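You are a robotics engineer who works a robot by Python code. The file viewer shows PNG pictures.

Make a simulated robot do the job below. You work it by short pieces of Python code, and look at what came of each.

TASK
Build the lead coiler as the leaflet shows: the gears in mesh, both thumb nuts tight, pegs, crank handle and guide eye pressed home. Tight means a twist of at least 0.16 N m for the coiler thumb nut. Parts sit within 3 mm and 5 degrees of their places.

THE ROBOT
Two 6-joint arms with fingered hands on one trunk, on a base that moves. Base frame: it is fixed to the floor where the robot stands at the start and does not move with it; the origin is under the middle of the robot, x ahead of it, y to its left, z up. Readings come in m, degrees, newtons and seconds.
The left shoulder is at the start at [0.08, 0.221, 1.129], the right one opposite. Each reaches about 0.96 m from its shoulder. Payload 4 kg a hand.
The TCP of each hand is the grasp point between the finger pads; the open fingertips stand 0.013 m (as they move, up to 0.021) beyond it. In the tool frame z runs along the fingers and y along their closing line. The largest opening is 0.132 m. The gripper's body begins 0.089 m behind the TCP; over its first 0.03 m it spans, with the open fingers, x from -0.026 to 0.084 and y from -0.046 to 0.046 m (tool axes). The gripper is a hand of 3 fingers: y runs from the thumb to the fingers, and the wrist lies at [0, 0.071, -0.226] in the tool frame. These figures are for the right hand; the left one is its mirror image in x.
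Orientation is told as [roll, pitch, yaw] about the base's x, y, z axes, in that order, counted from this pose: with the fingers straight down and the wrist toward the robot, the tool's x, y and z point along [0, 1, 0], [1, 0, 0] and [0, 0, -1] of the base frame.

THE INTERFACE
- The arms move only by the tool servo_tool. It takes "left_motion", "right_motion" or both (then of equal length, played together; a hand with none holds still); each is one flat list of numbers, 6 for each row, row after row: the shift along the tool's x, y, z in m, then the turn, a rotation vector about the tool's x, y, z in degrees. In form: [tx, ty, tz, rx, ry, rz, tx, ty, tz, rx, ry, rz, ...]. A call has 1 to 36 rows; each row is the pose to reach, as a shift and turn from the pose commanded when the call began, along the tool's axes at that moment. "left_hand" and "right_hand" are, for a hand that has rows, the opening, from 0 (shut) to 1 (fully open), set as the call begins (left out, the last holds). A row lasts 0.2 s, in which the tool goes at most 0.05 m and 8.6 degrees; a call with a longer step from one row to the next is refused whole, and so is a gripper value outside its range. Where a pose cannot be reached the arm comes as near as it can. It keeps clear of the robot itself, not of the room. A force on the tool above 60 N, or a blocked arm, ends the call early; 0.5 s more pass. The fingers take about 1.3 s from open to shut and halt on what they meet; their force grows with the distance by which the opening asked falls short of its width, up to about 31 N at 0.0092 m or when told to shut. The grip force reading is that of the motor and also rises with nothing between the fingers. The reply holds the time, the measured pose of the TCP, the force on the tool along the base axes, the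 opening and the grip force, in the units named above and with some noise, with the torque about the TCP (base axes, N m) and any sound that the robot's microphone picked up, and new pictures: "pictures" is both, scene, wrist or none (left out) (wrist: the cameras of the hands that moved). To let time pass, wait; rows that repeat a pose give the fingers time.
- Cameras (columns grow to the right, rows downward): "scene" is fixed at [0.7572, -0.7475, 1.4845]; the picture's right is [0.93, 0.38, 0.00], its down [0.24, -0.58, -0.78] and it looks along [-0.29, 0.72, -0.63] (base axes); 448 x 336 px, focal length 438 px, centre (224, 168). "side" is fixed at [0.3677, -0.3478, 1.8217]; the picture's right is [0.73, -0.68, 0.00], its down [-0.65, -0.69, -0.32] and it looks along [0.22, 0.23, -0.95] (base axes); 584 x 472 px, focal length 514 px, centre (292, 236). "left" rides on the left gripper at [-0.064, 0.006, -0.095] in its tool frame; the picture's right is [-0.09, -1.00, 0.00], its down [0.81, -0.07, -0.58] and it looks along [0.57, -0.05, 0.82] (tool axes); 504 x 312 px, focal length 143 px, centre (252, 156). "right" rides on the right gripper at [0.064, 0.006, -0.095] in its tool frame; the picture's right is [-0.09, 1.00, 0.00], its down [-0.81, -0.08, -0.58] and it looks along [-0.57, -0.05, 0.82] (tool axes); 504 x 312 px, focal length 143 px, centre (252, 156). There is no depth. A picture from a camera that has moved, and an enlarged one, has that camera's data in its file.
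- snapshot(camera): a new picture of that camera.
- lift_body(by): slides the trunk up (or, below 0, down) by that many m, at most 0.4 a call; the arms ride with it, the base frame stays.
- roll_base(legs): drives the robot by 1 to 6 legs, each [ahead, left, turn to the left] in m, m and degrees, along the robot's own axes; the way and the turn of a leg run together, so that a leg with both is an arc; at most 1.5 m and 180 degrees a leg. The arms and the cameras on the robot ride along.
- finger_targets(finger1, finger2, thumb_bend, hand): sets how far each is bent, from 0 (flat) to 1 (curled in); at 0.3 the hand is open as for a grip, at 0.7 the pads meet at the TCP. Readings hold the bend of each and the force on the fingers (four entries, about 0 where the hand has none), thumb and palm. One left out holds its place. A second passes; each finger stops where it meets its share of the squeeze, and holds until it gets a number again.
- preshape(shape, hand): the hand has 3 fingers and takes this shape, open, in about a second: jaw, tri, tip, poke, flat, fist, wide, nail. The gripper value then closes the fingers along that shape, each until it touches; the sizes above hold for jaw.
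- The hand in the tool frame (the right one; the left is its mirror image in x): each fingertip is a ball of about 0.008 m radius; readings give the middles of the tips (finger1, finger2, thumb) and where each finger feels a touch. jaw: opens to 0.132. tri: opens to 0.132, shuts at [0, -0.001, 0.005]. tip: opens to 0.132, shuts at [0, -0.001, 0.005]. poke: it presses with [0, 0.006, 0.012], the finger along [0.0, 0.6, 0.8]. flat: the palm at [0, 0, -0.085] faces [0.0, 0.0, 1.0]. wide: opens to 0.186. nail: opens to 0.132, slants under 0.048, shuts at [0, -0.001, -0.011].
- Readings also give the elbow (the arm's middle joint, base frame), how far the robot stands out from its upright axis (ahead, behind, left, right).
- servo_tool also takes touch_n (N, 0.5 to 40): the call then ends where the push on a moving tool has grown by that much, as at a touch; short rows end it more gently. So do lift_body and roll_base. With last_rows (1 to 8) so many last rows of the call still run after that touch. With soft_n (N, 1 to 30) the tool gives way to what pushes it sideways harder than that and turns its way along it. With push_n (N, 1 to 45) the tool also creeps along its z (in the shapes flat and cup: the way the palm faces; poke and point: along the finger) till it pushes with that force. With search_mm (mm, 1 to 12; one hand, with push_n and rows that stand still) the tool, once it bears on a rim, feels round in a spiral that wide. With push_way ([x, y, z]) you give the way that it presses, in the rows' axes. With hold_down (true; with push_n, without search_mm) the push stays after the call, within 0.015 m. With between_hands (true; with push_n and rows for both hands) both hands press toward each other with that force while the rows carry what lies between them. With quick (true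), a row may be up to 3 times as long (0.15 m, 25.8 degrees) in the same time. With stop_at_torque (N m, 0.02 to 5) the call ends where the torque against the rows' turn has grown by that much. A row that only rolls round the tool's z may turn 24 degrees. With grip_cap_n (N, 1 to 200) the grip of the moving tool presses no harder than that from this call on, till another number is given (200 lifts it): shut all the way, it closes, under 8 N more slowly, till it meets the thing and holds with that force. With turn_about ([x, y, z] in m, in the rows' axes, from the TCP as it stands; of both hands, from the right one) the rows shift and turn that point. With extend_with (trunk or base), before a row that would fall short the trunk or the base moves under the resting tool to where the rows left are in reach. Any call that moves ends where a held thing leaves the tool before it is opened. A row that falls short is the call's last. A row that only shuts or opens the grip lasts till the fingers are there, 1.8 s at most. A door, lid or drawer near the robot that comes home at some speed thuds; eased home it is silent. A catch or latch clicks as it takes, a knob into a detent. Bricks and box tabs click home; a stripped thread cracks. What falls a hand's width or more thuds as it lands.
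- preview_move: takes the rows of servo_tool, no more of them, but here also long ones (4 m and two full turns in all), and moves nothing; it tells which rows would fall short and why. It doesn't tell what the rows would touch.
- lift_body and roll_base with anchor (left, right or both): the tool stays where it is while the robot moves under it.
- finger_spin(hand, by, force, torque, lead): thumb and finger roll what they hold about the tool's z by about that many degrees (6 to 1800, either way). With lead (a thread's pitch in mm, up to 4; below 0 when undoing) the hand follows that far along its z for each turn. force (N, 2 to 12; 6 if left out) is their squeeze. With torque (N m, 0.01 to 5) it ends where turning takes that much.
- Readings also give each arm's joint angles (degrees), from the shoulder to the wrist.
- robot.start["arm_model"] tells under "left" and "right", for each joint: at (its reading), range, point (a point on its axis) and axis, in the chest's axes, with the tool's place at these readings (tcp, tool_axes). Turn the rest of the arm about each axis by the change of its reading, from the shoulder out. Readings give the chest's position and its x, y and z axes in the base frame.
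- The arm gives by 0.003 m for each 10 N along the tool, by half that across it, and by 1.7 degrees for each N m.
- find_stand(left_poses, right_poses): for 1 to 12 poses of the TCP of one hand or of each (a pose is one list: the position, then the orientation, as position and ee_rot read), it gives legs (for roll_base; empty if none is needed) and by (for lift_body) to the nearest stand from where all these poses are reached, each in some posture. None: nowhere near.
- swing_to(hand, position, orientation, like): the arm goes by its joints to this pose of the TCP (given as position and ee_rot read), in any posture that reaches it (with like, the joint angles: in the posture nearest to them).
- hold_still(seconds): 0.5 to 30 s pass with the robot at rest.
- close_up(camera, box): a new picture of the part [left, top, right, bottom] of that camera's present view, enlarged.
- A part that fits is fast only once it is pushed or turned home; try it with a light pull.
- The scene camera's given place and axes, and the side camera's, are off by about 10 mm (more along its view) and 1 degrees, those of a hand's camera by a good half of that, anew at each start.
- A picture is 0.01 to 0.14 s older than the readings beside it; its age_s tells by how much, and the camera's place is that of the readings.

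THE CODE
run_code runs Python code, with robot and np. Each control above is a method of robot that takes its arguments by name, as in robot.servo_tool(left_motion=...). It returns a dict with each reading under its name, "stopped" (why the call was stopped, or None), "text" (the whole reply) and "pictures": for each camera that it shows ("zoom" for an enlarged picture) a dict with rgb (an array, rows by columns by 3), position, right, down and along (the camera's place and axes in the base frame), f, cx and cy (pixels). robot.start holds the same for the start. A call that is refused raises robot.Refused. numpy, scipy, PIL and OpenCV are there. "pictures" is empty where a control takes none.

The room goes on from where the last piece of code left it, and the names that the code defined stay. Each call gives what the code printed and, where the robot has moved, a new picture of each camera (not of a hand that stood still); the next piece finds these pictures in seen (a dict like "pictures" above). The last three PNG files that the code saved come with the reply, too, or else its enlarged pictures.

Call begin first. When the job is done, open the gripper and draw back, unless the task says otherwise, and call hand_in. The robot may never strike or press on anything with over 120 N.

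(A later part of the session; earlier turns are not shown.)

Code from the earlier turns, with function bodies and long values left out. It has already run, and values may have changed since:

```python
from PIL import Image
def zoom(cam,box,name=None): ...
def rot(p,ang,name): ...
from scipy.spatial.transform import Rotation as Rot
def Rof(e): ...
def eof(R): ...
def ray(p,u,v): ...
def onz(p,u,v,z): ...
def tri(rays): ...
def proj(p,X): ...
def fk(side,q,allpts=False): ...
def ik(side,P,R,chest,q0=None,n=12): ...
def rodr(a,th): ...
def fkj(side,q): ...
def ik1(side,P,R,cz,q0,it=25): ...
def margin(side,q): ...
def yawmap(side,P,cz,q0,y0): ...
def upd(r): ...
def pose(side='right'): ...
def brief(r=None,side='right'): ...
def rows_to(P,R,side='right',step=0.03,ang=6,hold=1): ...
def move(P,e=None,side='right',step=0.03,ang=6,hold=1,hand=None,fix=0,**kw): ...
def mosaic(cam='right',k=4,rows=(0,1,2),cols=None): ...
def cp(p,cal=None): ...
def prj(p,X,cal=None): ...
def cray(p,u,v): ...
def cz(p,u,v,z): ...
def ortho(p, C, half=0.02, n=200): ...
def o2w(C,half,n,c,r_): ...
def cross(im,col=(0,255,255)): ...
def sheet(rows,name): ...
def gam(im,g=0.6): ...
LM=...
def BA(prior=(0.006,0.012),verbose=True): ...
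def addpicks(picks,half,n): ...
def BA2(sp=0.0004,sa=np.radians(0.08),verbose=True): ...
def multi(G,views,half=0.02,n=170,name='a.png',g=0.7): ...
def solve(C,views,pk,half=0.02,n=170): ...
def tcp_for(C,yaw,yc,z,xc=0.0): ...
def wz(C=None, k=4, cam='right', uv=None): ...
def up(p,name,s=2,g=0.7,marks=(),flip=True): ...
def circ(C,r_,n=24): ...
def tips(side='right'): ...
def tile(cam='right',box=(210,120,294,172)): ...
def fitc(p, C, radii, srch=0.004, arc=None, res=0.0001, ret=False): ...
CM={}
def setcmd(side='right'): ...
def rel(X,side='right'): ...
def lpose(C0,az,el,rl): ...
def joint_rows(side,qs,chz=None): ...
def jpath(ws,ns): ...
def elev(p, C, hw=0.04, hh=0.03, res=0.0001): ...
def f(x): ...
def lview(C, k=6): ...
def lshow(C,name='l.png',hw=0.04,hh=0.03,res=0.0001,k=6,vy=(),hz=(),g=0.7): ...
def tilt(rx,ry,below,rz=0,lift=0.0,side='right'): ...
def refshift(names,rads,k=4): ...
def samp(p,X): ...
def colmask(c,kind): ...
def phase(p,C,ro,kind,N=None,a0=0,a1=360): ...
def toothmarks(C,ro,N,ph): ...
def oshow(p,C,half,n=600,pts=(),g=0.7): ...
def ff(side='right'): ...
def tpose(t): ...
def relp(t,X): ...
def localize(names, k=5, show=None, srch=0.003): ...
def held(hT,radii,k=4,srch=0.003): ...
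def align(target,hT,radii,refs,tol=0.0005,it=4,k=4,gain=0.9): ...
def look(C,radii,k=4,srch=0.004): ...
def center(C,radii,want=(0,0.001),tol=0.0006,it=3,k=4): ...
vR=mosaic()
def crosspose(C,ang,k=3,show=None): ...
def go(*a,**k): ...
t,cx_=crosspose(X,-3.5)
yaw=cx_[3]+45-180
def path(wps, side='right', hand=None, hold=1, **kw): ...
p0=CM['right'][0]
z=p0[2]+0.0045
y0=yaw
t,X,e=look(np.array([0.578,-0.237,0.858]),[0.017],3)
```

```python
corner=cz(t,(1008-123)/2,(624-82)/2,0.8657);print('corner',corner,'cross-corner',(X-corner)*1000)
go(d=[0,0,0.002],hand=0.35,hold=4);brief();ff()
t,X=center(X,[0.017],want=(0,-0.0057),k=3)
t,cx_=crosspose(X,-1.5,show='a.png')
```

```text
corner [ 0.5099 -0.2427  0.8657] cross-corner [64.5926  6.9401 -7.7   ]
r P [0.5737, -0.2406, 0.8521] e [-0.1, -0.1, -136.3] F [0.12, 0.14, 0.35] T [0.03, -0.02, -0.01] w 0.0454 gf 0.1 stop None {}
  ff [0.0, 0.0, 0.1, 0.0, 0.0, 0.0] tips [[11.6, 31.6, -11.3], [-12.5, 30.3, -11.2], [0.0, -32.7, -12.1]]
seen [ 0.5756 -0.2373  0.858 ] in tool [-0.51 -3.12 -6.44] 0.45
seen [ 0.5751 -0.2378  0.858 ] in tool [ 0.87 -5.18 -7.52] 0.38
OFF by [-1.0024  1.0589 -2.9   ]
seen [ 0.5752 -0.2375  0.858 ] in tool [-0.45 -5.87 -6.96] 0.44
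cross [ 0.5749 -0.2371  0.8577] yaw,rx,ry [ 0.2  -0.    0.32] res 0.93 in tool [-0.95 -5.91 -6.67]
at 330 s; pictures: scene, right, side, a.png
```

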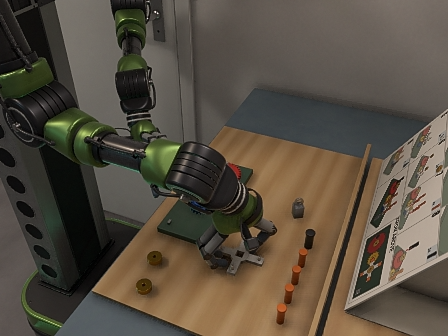

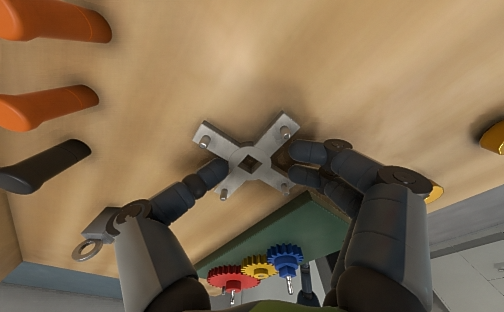

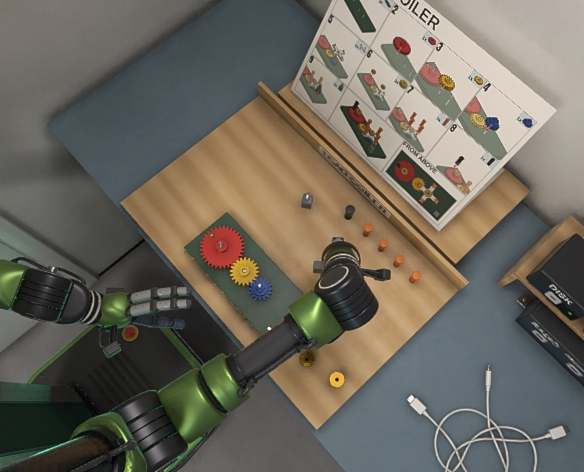

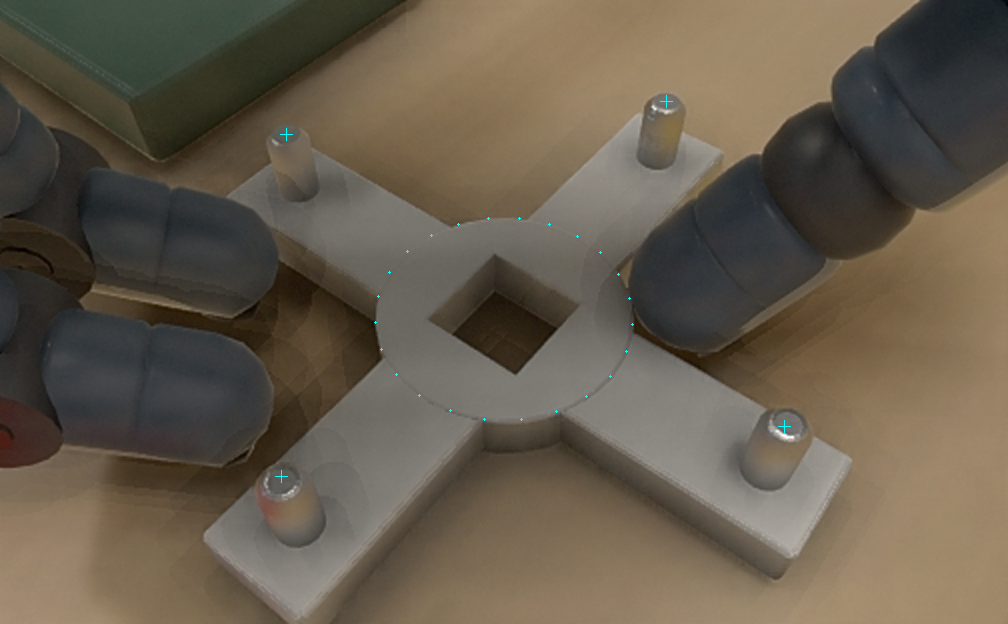

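```python
r=go(push_n=3,hold=3);brief()
r=go(hand=0,grip_cap_n=4,push_n=3,hold=7);brief();ff()
p0,R=CM['right']
r=path([(p0+[0,0,0.0215],R,3),(p0+[-0.073,0.0045,0.0215],R,6),(p0+[-0.073,0.0045,0.0175],R,2)]);brief();ff()
t,X,e=look(np.array([0.502,-0.235,0.8737]),[0.017],3);up(t,'a.png',marks=[circ(X,0.017)])
_=lshow(X,'b.png',hw=0.07,hh=0.025,res=0.00014,k=4,hz=[0.8657])
```

```text
r P [0.5721, -0.2412, 0.8501] e [0.0, 0.0, -136.3] F [0.04, -0.23, 1.32] T [0.06, -0.1, -0.05] w 0.0458 gf 0.0 stop None {}
r P [0.5724, -0.2411, 0.8501] e [-0.1, 0.1, -136.3] F [0.56, 0.45, 2.78] T [0.04, -0.04, 0.01] w 0.0388 gf 4.1 stop None {}
  ff [2.1, 1.7, 0.0, 0.0, 6.7, 0.1] tips [[11.6, 28.1, -10.9], [-12.4, 27.0, -10.9], [0.6, -28.2, -12.3]]
r P [0.4993, -0.2366, 0.8671] e [-0.1, 0.0, -136.3] F [-0.8, 0.2, 0.8] T [0.0, 0.01, 0.0] w 0.0385 gf 3.6 stop None {}
  ff [1.8, 1.8, 0.0, 0.1, 3.8, 0.0] tips [[11.6, 28.1, -10.9], [-12.4, 27.0, -10.9], [0.6, -28.2, -12.3]]
seen [ 0.5013 -0.2316  0.8737] in tool [-1.94 -4.06 -7.45] 0.39
at 335 s; pictures: scene, right, side, a.png, b.png
```

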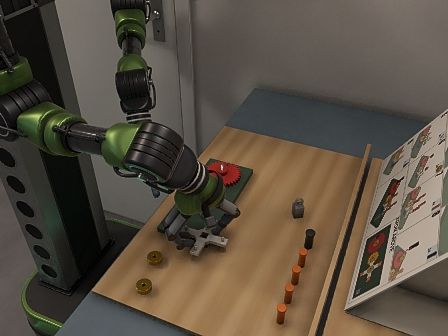

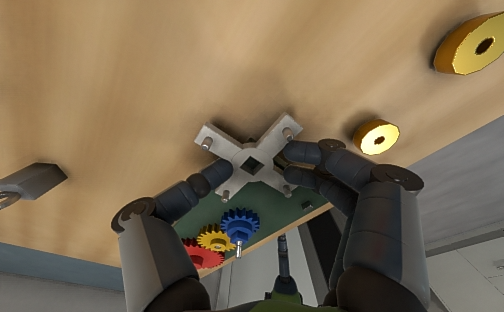

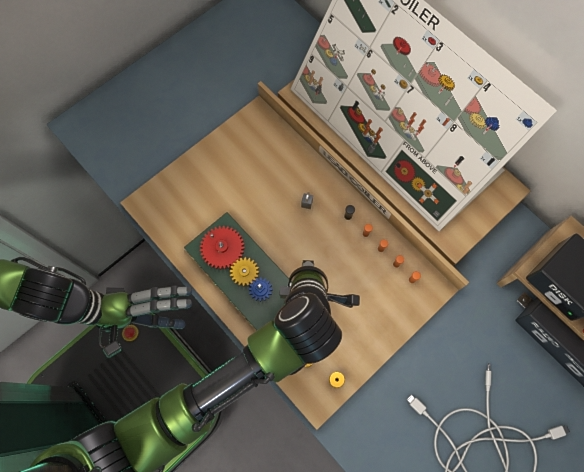

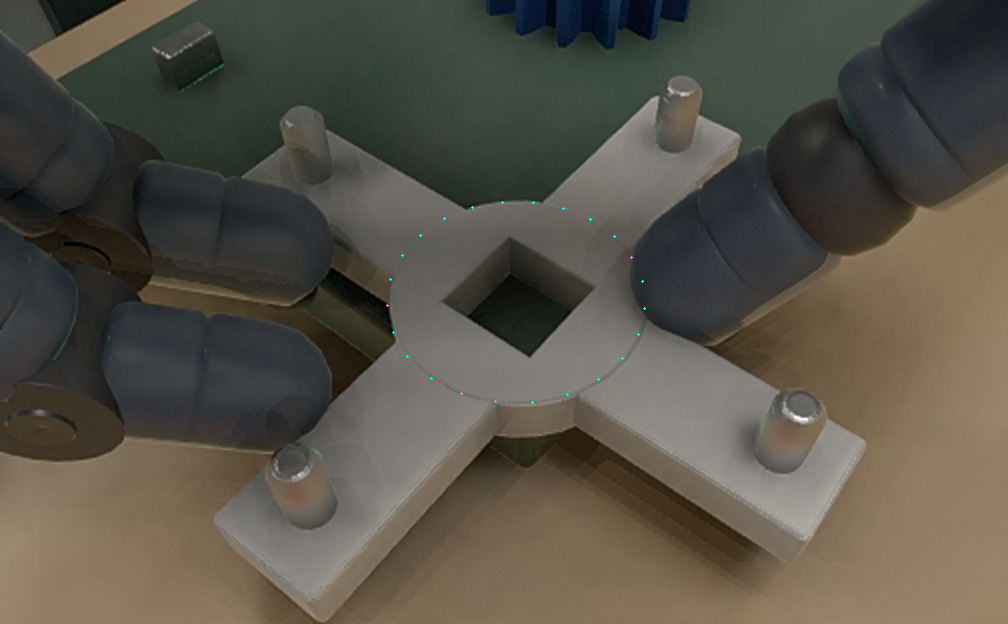

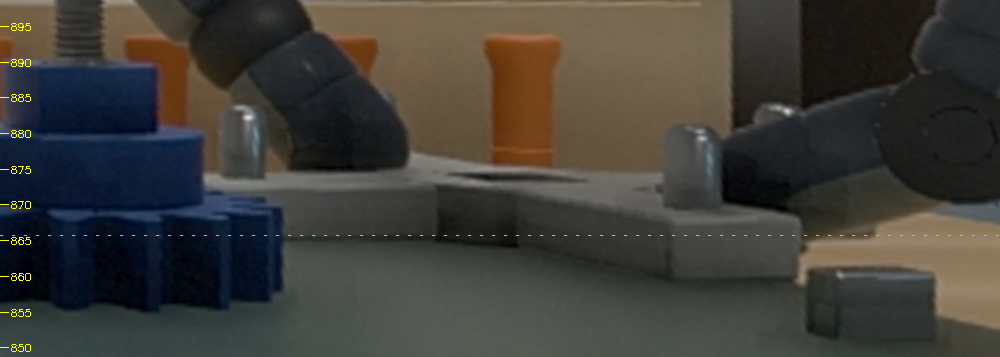

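```python
go(d=[0.0015,-0.0045,0],step=0.002);brief()
go(hand=0.35,hold=4);brief();ff()
go(d=[0,0,0.06],step=0.006)
upd(robot.preshape(shape='tip',hand='right'))
go(d=[0,0,-0.02],hand=0.39,hold=5,step=0.01)
t,X,e=look(np.array([0.503,-0.236,0.8737]),[0.017],3)
t,cx_=crosspose(X,0,show='a.png')
```

```text
r P [0.5023, -0.2418, 0.866] e [-0.1, 0.1, -136.3] F [0.4, 1.0, 2.0] T [-0.01, -0.04, -0.01] w 0.0385 gf 3.6 stop None {}
OFF by [ 0.3 -1.3 -2.7]
r P [0.5012, -0.2424, 0.8649] e [-0.1, 0.0, -136.3] F [0.13, 0.19, 0.5] T [-0.01, 0.0, -0.01] w 0.0453 gf 0.0 stop None {}
  ff [0.1, 0.0, 0.0, 0.1, 0.1, 0.1] tips [[11.7, 31.6, -11.1], [-12.4, 30.4, -10.6], [-0.5, -31.9, -11.8]]
seen [ 0.5024 -0.2373  0.8737] in tool [-1.8  -4.55 32.39] 0.48
cross [ 0.5021 -0.2372  0.874 ] yaw,rx,ry [0.17 0.27 0.08] res 0.86 in tool [-2.07 -4.43 32.13]
at 343 s; pictures: scene, right, side, a.png
```

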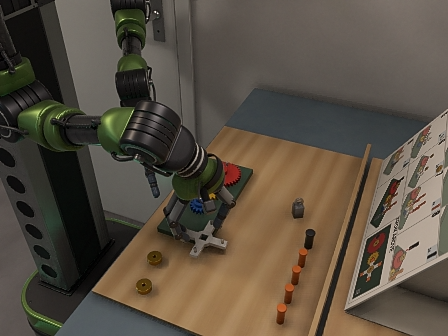

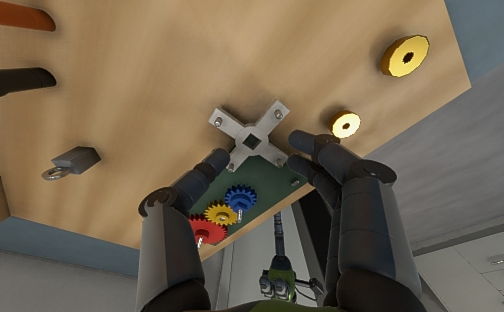

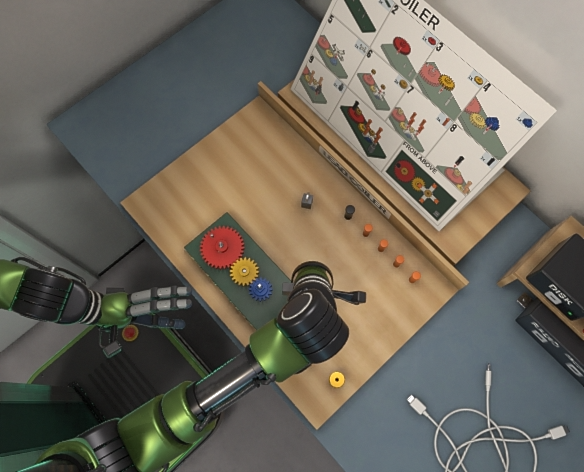

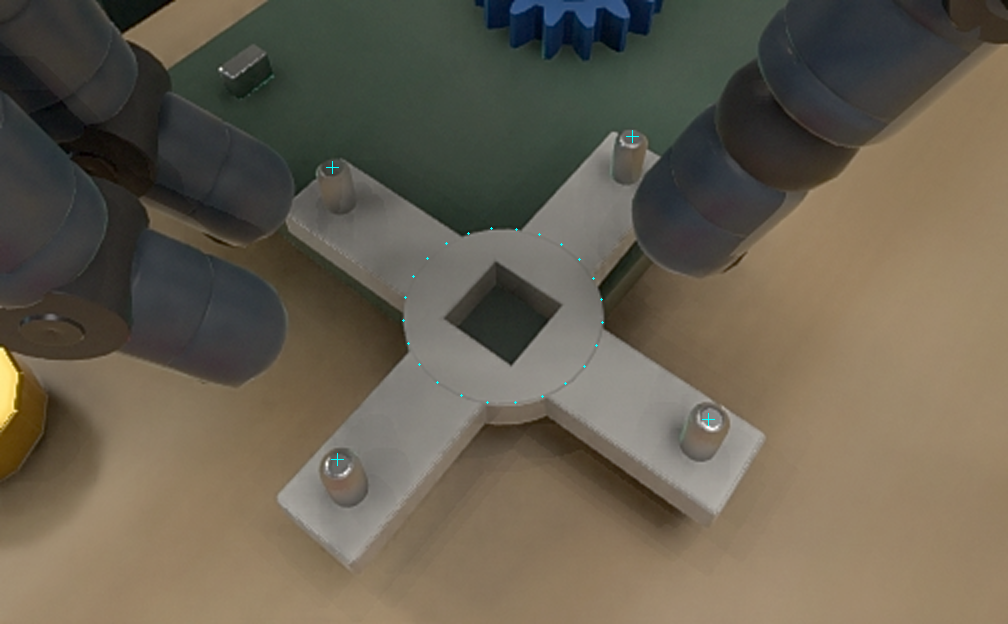

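```python
CM['right']=(tpose(t)[0],CM['right'][1])
LM['cross']=X;yaw=-134.8
go(tcp_for(X,yaw,-0.0052,0.895),[0,0,yaw],step=0.006,hold=2)
t,X=center(X,[0.017],want=(0,-0.0052),k=3)
e=relp(t,X);dz=e[2]-0.0023;print(dz)
r=go(d=[0,0,-dz],step=0.002,touch_n=2,hold=2);brief();ff()
t,X,e=look(X,[0.017],3)
assert not r['stopped'] and abs(e[0])<0.002 and abs(e[1]+0.0052)<0.002
r=go(hand=0,grip_cap_n=8,hold=10);brief();ff()
t,X,e=look(X,[0.017],3);hubT=e
go(d=[0,0,0.004],step=0.002,hold=2);brief();ff()
for i in range(3):
    t,X=held(hubT,[0.017],3);upd(robot.hold_still(seconds=2));brief()
t,cx_=crosspose(X,0,show='a.png');ff()
_=lshow(X,'b.png',hw=0.07,hh=0.025,res=0.00014,k=4,hz=[0.8657])
```

```text
seen [ 0.502  -0.2382  0.8737] in tool [ 0.71 -4.88 21.32] 0.5
seen [ 0.5031 -0.2366  0.8737] in tool [-1.11 -5.53 21.97] 0.48
seen [ 0.5018 -0.2392  0.8737] in tool [ 0.67 -5.44 20.9 ] 0.5
0.01860112364397133
r P [0.4984, -0.241, 0.8771] e [-0.1, -0.1, -134.8] F [-0.31, 0.44, -0.5] T [-0.03, 0.0, -0.03] w 0.0521 gf 0.0 stop None {}
  ff [0.0, 0.0, 0.0, 0.1, 0.1, 0.0] tips [[12.1, 33.8, 5.2], [-12.0, 33.2, 4.7], [-0.3, -34.7, 4.0]]
seen [ 0.5022 -0.2373  0.8737] in tool [ 0.78 -5.57  2.04] 0.48
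r P [0.4985, -0.2411, 0.8772] e [-0.1, 0.0, -134.8] F [0.36, 0.08, 0.24] T [0.03, 0.0, 0.0] w 0.0393 gf 5.6 stop None {}
  ff [2.4, 2.4, 0.0, 0.0, 5.8, 0.0] tips [[11.7, 27.2, 4.5], [-12.2, 27.0, 5.2], [0.2, -29.0, 4.3]]
seen [ 0.5014 -0.2383  0.8737] in tool [ 0.83 -4.18  2.14] 0.43
r P [0.4985, -0.2418, 0.8804] e [-0.1, -0.1, -134.8] F [-0.19, -0.17, -0.22] T [0.05, 0.04, -0.02] w 0.0393 gf 5.3 stop None {}
  ff [2.5, 2.4, 0.0, 0.0, 5.1, 0.0] tips [[11.7, 27.2, 4.5], [-12.2, 27.0, 5.2], [0.2, -29.0, 4.3]]
held [ 0.5027 -0.2388  0.877 ] in tool [ 0.76 -4.11  2.14] 0.44
r P [0.4985, -0.2418, 0.8805] e [-0.1, -0.1, -134.8] F [0.18, -0.01, -0.38] T [0.04, -0.02, -0.01] w 0.0393 gf 6.3 stop None {}
held [ 0.5028 -0.2388  0.8771] in tool [ 0.83 -4.18  2.14] 0.44
r P [0.4986, -0.2418, 0.8805] e [-0.1, -0.1, -134.8] F [-0.13, 0.13, -0.38] T [0.03, 0.03, 0.0] w 0.0393 gf 5.2 stop None {}
held [ 0.5027 -0.2388  0.8771] in tool [ 0.76 -4.11  2.14] 0.44
r P [0.4986, -0.2418, 0.8805] e [-0.1, -0.1, -134.8] F [0.0, 0.1, -0.19] T [0.0, 0.04, -0.01] w 0.0393 gf 5.6 stop None {}
cross [ 0.5026 -0.2387  0.8771] yaw,rx,ry [-1.22  1.45  0.16] res 0.24 in tool [ 0.58 -4.18  2.15]
  ff [2.6, 2.4, 0.0, 0.0, 5.0, 0.0] tips [[11.7, 27.2, 4.5], [-12.2, 27.0, 5.2], [0.2, -29.0, 4.3]]
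at 358 s; pictures: scene, right, side, a.png, b.png
```

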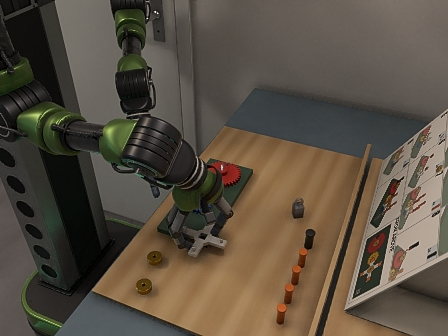

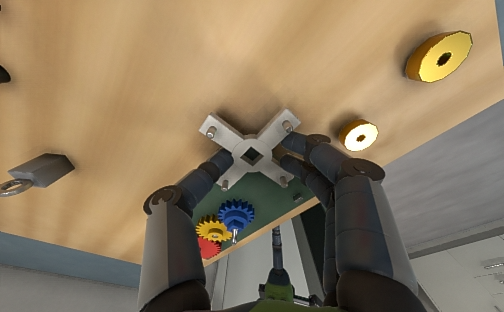

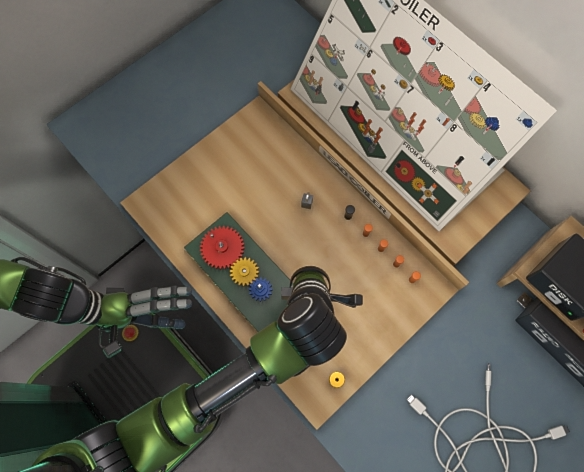

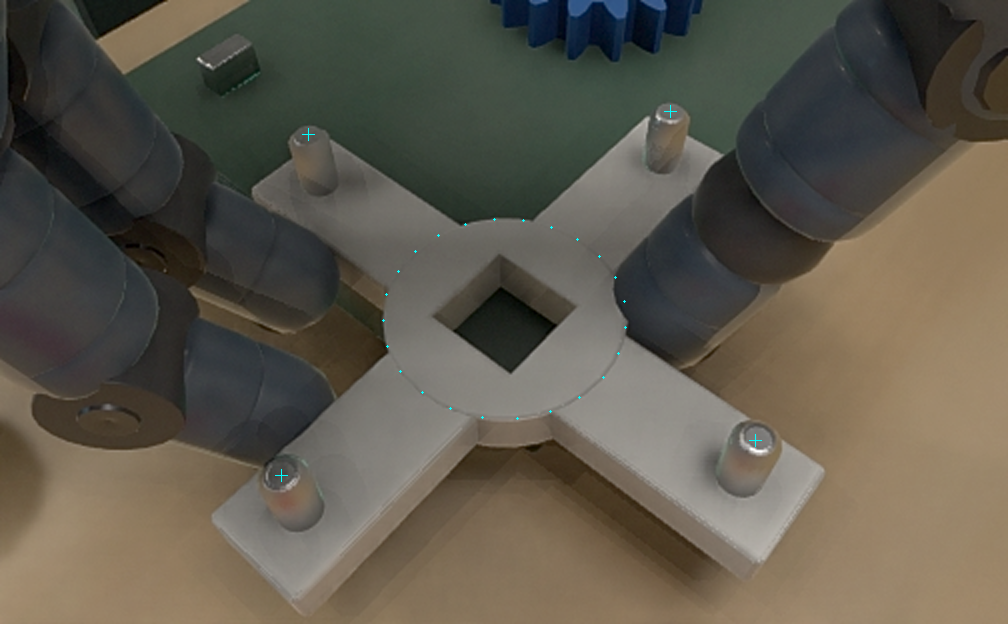

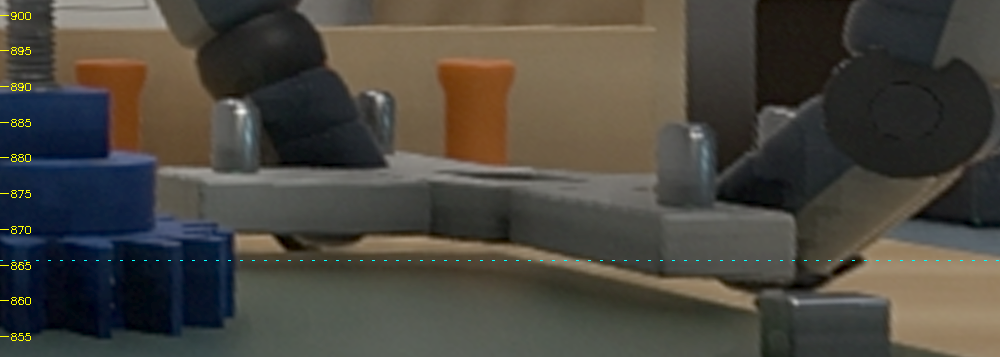

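```python
hubT=relp(t,cx_[:3]);relyaw=cx_[3]-(-134.8)
go(d=[0,0,0.05],step=0.008,hold=2);brief()
Cs=LM['axB']*[1,1,0]+[0,0,0.8917]
ts=wz(Cs,6)
Image.fromarray(np.hstack([oshow(vR,Cs,0.0125,500,g=0.5),oshow(ts,Cs,0.0125,500,g=0.5)])).save('a.png')
yaw=2.5-relyaw;R=Rof([0,0,yaw]);P=LM['axB']-R@hubT;P[2]=0.932
go(P,[0,0,yaw],step=0.012,hold=1)
P[2]=0.9195;go(P,step=0.005,hold=3);brief();ff()
t,X=held(hubT,[0.017],3);t,cx_=crosspose(X,2.5,show='b.png')
_=lshow(LM['axB']+[0,0,0.002],'c.png',hw=0.055,res=0.00011,k=4,vy=[LM['axB'][1]],hz=[LM['axB'][2]],g=0.6)
```

```text
r P [0.4996, -0.2412, 0.9302] e [-0.1, -0.1, -134.8] F [-0.26, -0.02, 0.16] T [0.0, 0.03, 0.02] w 0.0393 gf 5.9 stop None {}
r P [0.4552, -0.1595, 0.92] e [-0.1, 0.0, -131.3] F [0.15, -0.17, -0.11] T [0.0, -0.02, 0.02] w 0.0393 gf 5.6 stop None {}
  ff [3.3, 3.1, 0.0, 0.0, 6.1, 0.0] tips [[11.6, 26.3, 5.6], [-11.8, 26.8, 5.5], [0.2, -29.0, 4.3]]
held [ 0.458  -0.1581  0.9188] in tool [ 0.83 -4.66  2.14] 0.44
cross [ 0.4577 -0.1579  0.9187] yaw,rx,ry [ 2.08 -0.14  1.28] res 0.8 in tool [ 0.48 -4.53  2.21]
at 364 s; pictures: scene, right, side, a.png, b.png, c.png
```

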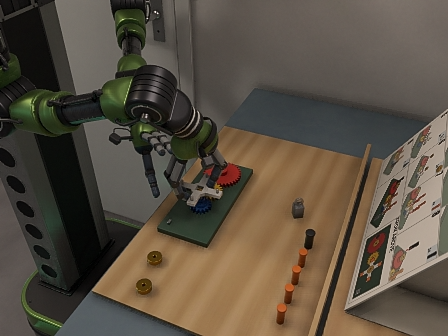

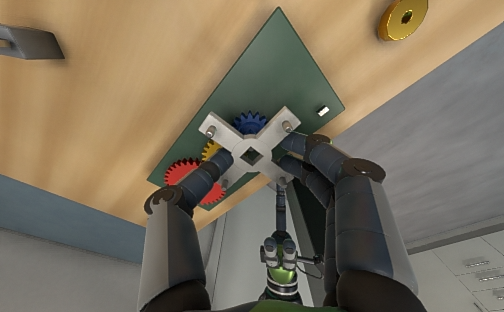

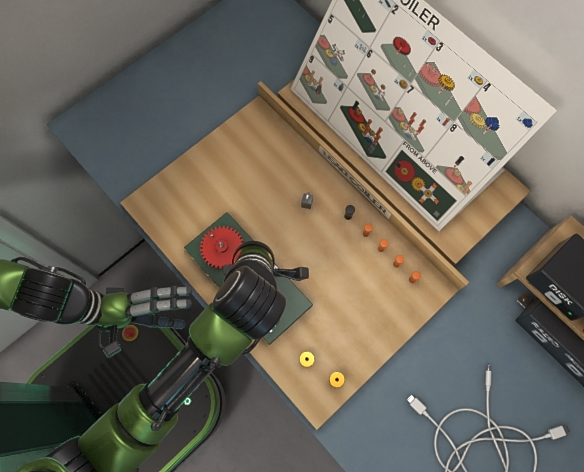

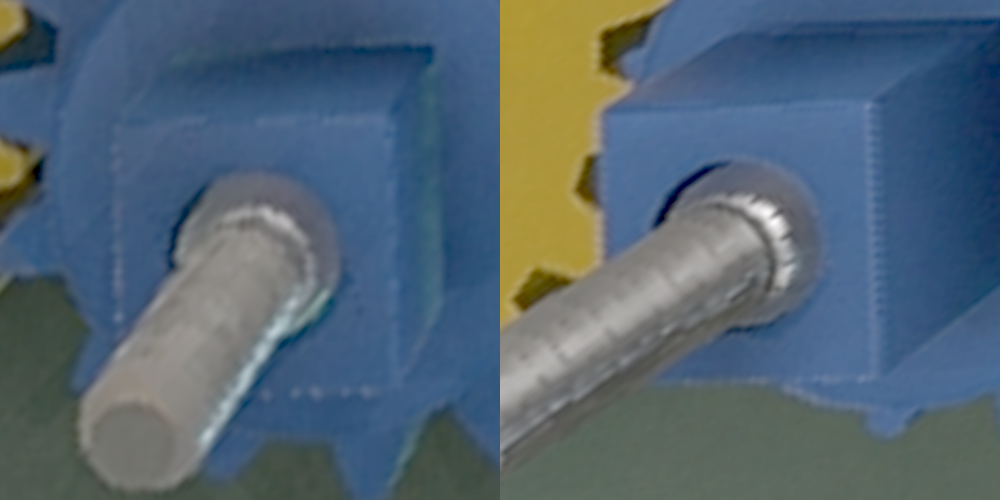

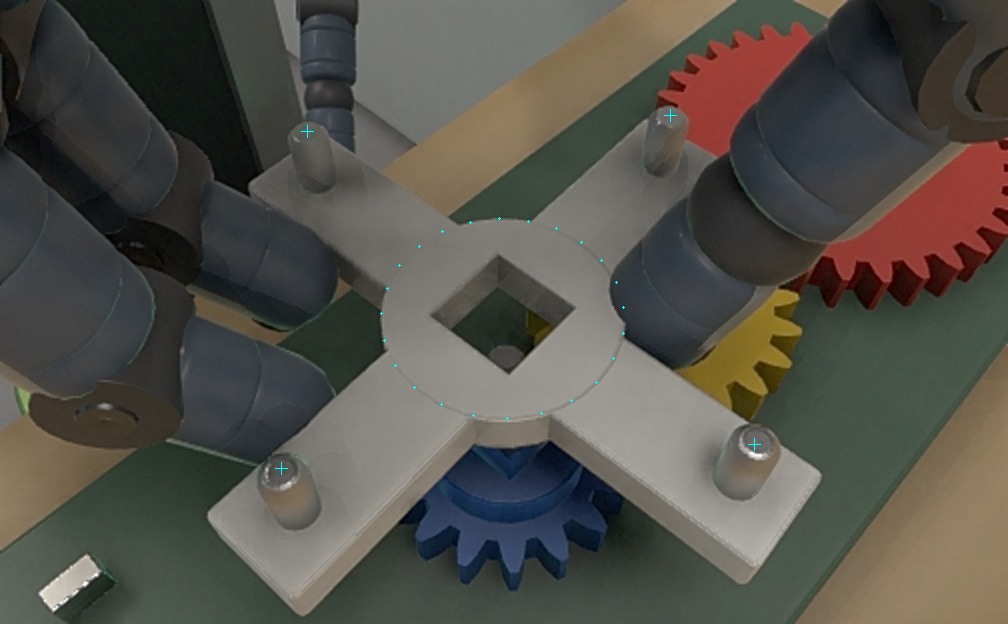

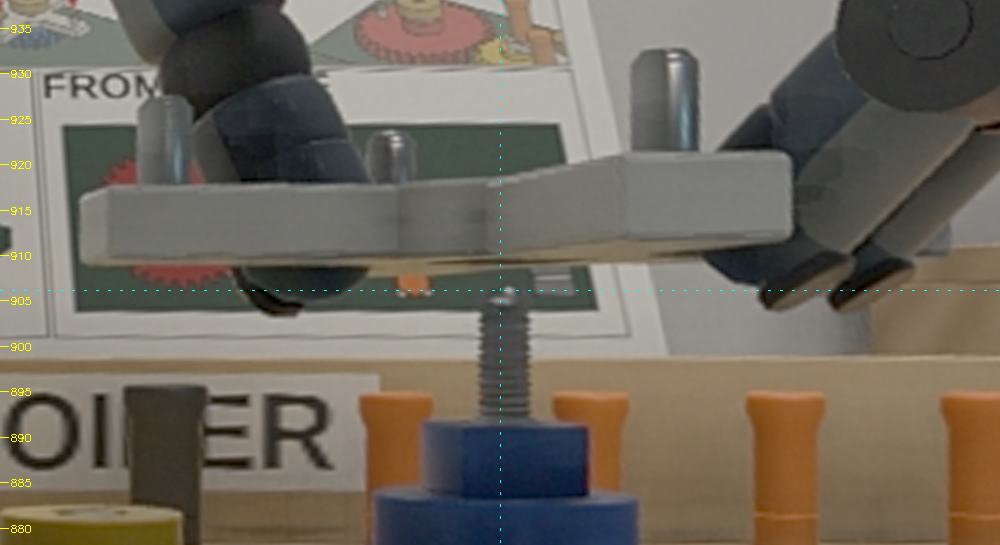

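```python
r=go(d=[0,0,-0.0165],step=0.002,touch_n=2,hold=2);brief()
hubT=np.array([0.0005,-0.0045,0.0022])
def cross_err(show=None):
    t,X=held(hubT,[0.017],4);t2,c=crosspose(X,2.0)
    A,s=fitc(t,LM['axB'],[0.002],srch=0.003,ret=True)
    e=(X+c[:3])/2-A;print('axle',A,round(s,2),'err',(e*1000).round(2))
    if show: up(t,show,marks=[circ(A,0.002,12),circ(X,0.017)])
    return e
for i in range(3):
    e=cross_err('a.png')
    if np.linalg.norm(e[:2])<0.0004 or i==2: break
    go(d=[-0.8*e[0],-0.8*e[1],0],hold=2)
_=lshow(LM['axB']+[0,0,-0.008],'c.png',hw=0.055,res=0.00011,k=4,vy=[LM['axB'][1]],hz=[LM['axB'][2]],g=0.6)
```

```text
r P [0.456, -0.1597, 0.9036] e [0.0, 0.0, -131.3] F [0.2, 0.01, -0.23] T [-0.01, 0.01, 0.0] w 0.0395 gf 5.7 stop None {}
held [ 0.4571 -0.1565  0.9011] in tool [ 0.43 -4.43  2.2 ] 0.43
cross [ 0.4572 -0.1562  0.9009] yaw,rx,ry [2.22 0.12 1.57] res 1.03 in tool [ 0.33 -4.66  2.35]
axle [ 0.4568 -0.1562  0.9061] 0.51 err [ 0.31 -0.14 -5.13]
at 366 s; pictures: scene, right, side, a.png, c.png
```

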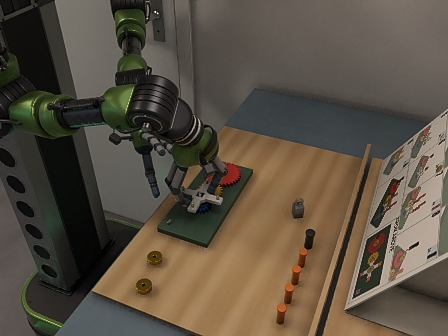

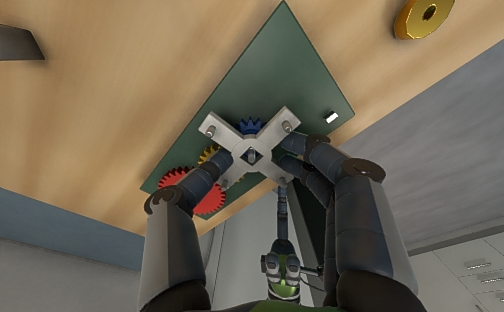

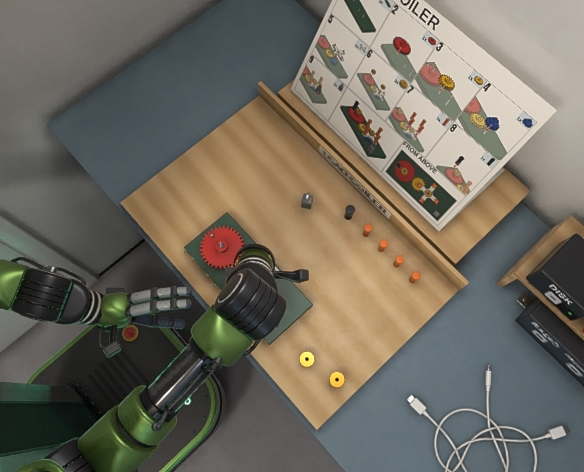

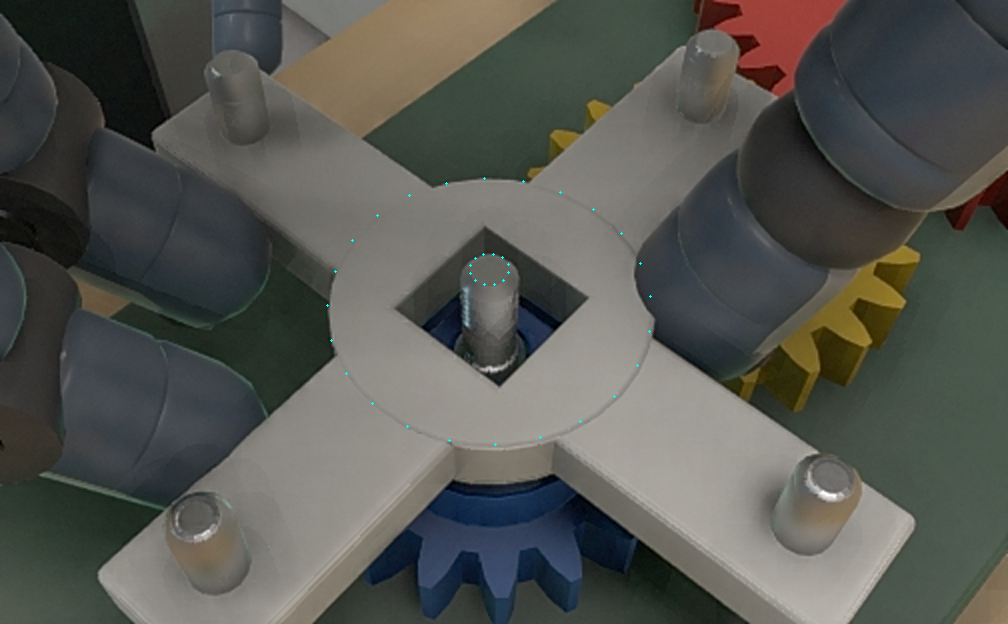

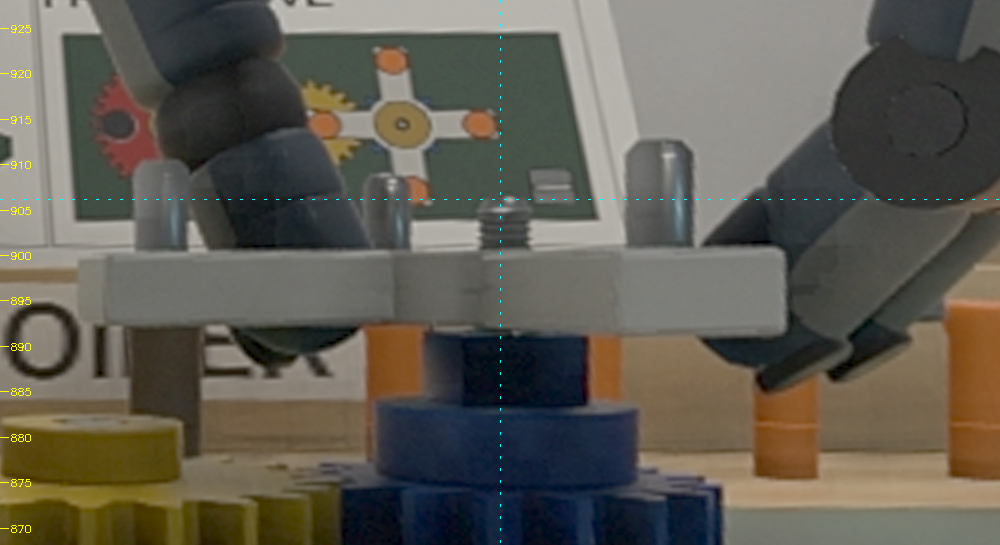

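```python
z0=CM['right'][0][2]
r=go(d=[-0.0002,0,-0.012],step=0.0006,touch_n=3);brief();ff()
_=lshow(LM['axB']+[0,0,-0.012],'c.png',hw=0.055,res=0.00011,k=4,vy=[LM['axB'][1]],hz=[0.8835,0.8915],g=0.6)
t,X=held(hubT,[0.017],4);up(t,'a.png')
```

```text
STOP: stopped in row 20 (right hand): the force on the tool changed by as much as was asked; the commanded pose now lies on the row's line, as far along as the tool got
r P [0.4552, -0.1605, 0.8951] e [-0.1, 0.0, -131.3] F [0.5, 0.0, 0.7] T [-0.04, -0.01, 0.01] w 0.0386 gf 6.6 stop stopped in row 20 (right hand): the force on the tool changed by as much as was asked; the commanded pose now lies on the row's line, as far along as the tool got {}
  ff [3.6, 3.2, 0.0, 0.0, 6.9, 0.0] tips [[11.2, 26.7, 4.8], [-11.8, 26.8, 5.5], [0.3, -27.6, 3.9]]
held [ 0.4581 -0.1571  0.8917] in tool [ 0.84 -4.27  2.2 ] 0.45
at 371 s; pictures: scene, right, side, c.png, a.png
```

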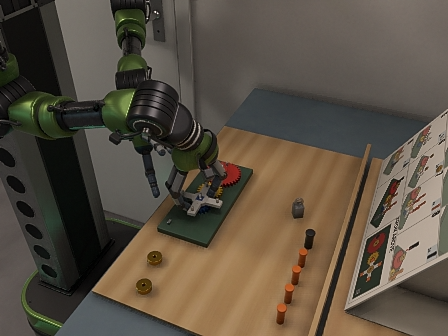

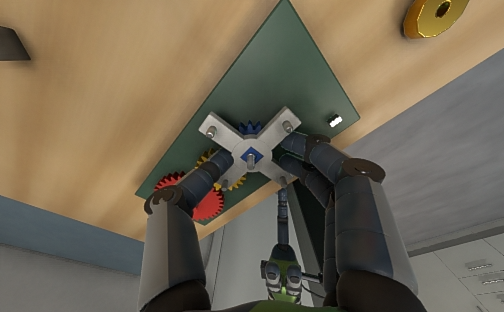

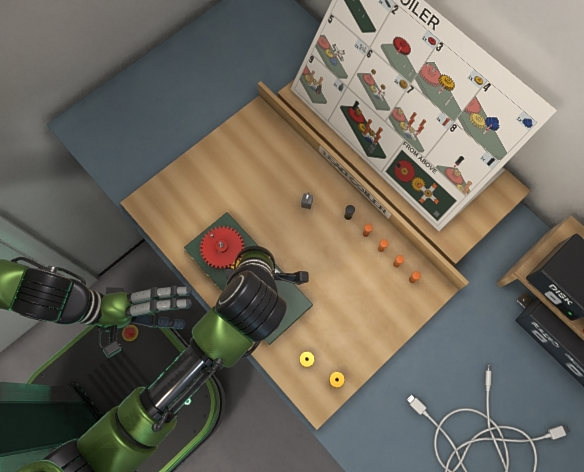

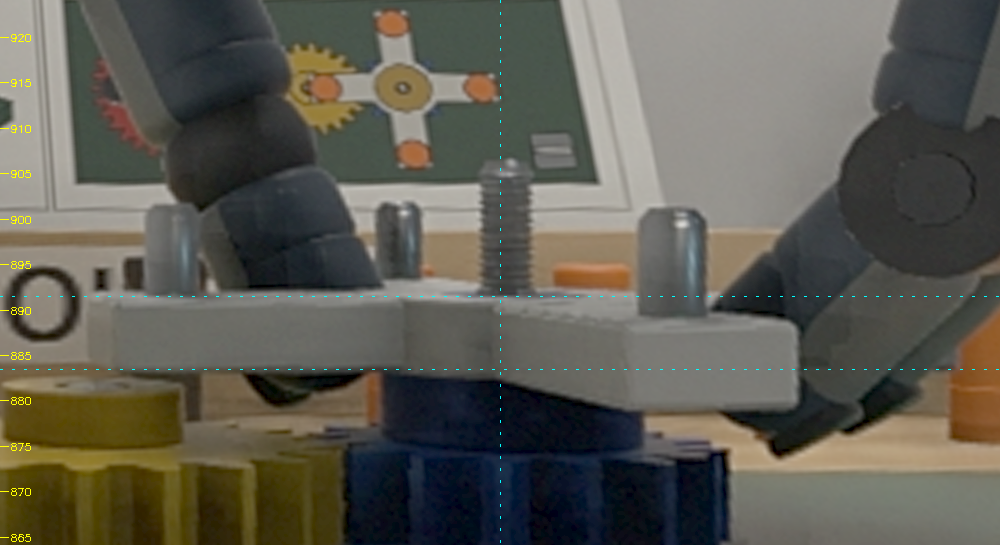

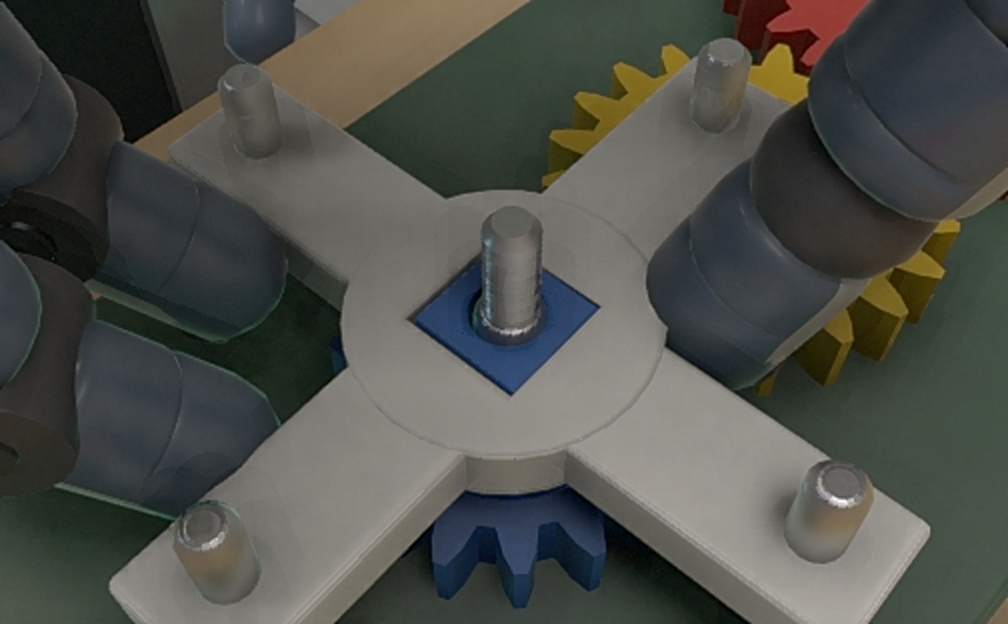

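```python
go(d=[0,0,0.0008],hand=0.38,hold=5);brief()
go(d=[0,0,0.05],step=0.008)
go(tcp_for(LM['nut1'],-131,0.001,0.945),[0,0,-131],hand=0.3)
a=lshow(LM['axB']+[0,0,-0.007],None,hw=0.01,hh=0.0125,res=0.00004,k=6,g=0.6);b=lshow(LM['axR']+[0,0,-0.007],None,hw=0.01,hh=0.0125,res=0.00004,k=6,g=0.6)
sheet([[a,b]],'a.png')
go(tcp_for(LM['nut1'],-131,0.001,0.89),step=0.01,hold=2);brief()
t,X=center(LM['nut1'],[0.0032,0.0137],want=(0,0.001));up(t,'b.png',marks=[circ(X,0.0137),circ(X,0.003,12)])
```

```text
r P [0.4548, -0.16, 0.8955] e [0.0, 0.0, -131.3] F [0.2, 0.23, 0.06] T [0.05, 0.04, 0.02] w 0.05 gf 0.0 stop None {}
r P [0.4357, -0.3089, 0.889] e [-0.1, -0.2, -131.2] F [0.03, 0.05, -0.1] T [0.02, 0.0, 0.01] w 0.0396 gf 0.0 stop None {}
seen [ 0.4344 -0.3087  0.8649] in tool [-0.2  -0.62 22.5 ] 0.68
seen [ 0.434  -0.3081  0.8649] in tool [ 0.19  1.48 23.19] 0.69
at 379 s; pictures: scene, right, side, a.png, b.png
```

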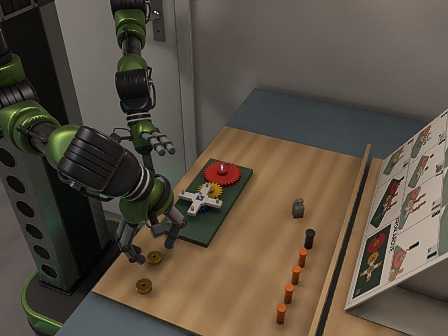

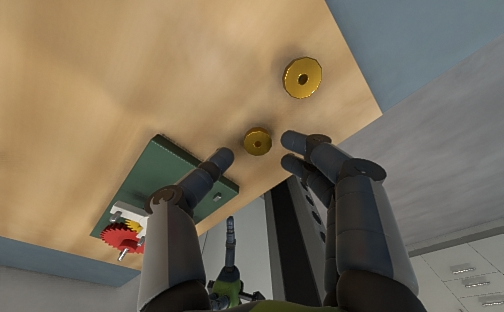

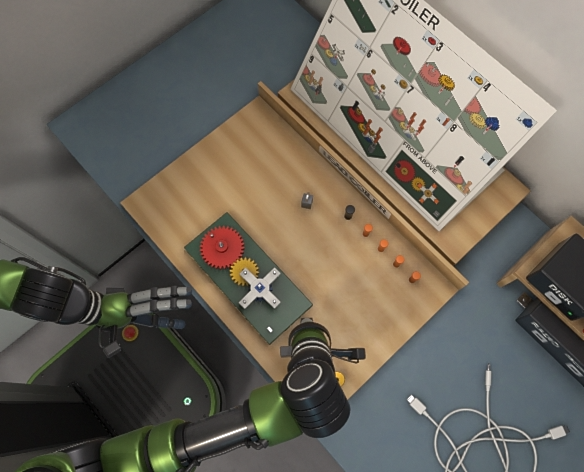

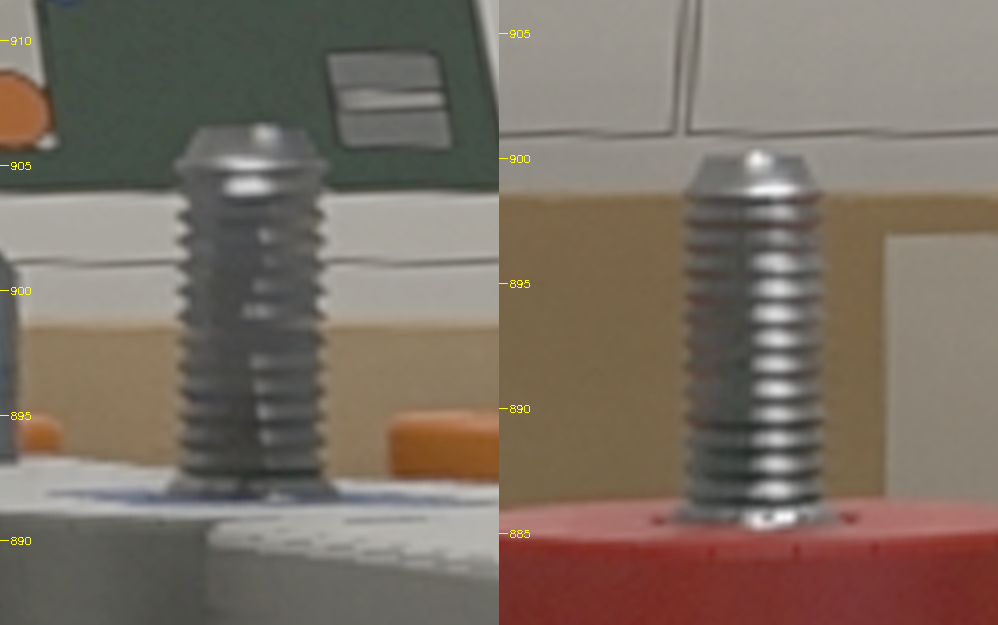

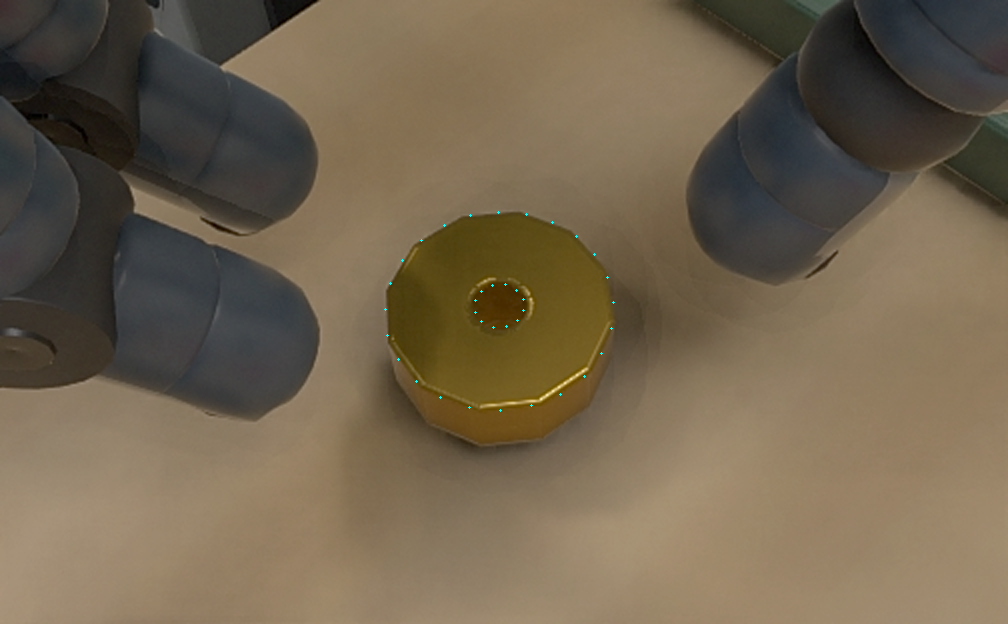

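```python
def pick_nut(C):
    go(d=[0,0,-0.015],step=0.005,touch_n=2)
    r=go(d=[0,0,-0.012],step=0.0007,touch_n=2.5);brief();ff()
    assert pose()[0][2]<0.871
    go(d=[0,0,0.0007])
    r=go(hand=0,grip_cap_n=10,hold=8);brief();ff()
    t,X,e=look(C,[0.0034,0.0137],4)
    go(d=[0,0,0.005],step=0.002,hold=6);brief();ff()
    t,X=held(e,[0.0034,0.0137],4)
    return relp(t,X)
nutT=pick_nut(X)
go(d=[0,0,0.075],step=0.012)
yaw=-131;R=Rof([0,0,yaw]);P=LM['axR']-R@nutT;P[2]=0.945
go(P,[0,0,yaw],step=0.02,hold=1)
P[2]=0.9008+0.014+nutT[2]+0.004;go(P,step=0.005,hold=3);brief();ff()
sh=localize(['axB']);t,X=held(nutT,[0.0034,0.0137],4);print('err',(X-sh-LM['axR'])*1000);up(t,'b.png',marks=[circ(X,0.0137)])
_=lshow(LM['axR']+[0,0,0.005],'a.png',hw=0.035,hh=0.022,res=0.00007,k=6,vy=[LM['axR'][1]],hz=[LM['axR'][2]],g=0.6)
```

```text
STOP: stopped in row 14 (right hand): the force on the tool changed by as much as was asked; the commanded pose now lies on the row's line, as far along as the tool got
r P [0.4356, -0.306, 0.867] e [-0.1, -0.1, -131.2] F [1.0, 0.9, 0.8] T [0.0, -0.03, 0.02] w 0.0396 gf 0.1 stop stopped in row 14 (right hand): the force on the tool changed by as much as was asked; the commanded pose now lies on the row's line, as far along as the tool got {}
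  ff [0.1, 0.0, 0.0, 0.1, 0.0, 0.1] tips [[12.4, 26.9, 5.1], [-12.7, 28.1, 5.1], [0.2, -28.4, 4.2]]
r P [0.437, -0.3057, 0.8665] e [-0.1, -0.2, -131.2] F [0.15, 0.01, 0.14] T [0.01, -0.01, 0.03] w 0.02 gf 9.1 stop None {}
  ff [3.4, 3.9, 0.0, 0.0, 7.2, 0.0] tips [[12.4, 20.5, 5.5], [-12.0, 17.0, 5.3], [-0.6, -16.9, 4.2]]
seen [ 0.4332 -0.3081  0.8649] in tool [-1.02  3.18  3.32] 0.61
r P [0.437, -0.3065, 0.8714] e [-0.1, -0.1, -131.2] F [0.04, -0.13, -0.33] T [0.0, -0.01, -0.01] w 0.0201 gf 10.3 stop None {}
  ff [4.2, 4.7, 0.0, 0.0, 8.9, 0.0] tips [[11.8, 17.9, 4.5], [-12.0, 17.0, 5.3], [-0.6, -16.9, 4.2]]
held [ 0.4313 -0.3087  0.8681] in tool [-1.15  3.03  3.32] 0.65
r P [0.4638, -0.0467, 0.9215] e [0.0, -0.1, -131.2] F [-0.2, 0.14, -0.77] T [0.0, -0.01, -0.02] w 0.0191 gf 9.6 stop None {}
  ff [4.1, 4.8, 0.0, 0.0, 8.0, 0.1] tips [[11.9, 18.1, 3.7], [-11.4, 16.7, 4.9], [-1.1, -18.4, 4.0]]
  axB [ 0.2 -0.5  0. ] 0.63
  frame shift [ 0.24 -0.41  0.11]
held [ 0.4621 -0.0462  0.9195] in tool [-0.81  2.07  3.32] 0.68
err [ 1.0998  1.1936 18.5851]
at 395 s; pictures: scene, right, side, b.png, a.png
```

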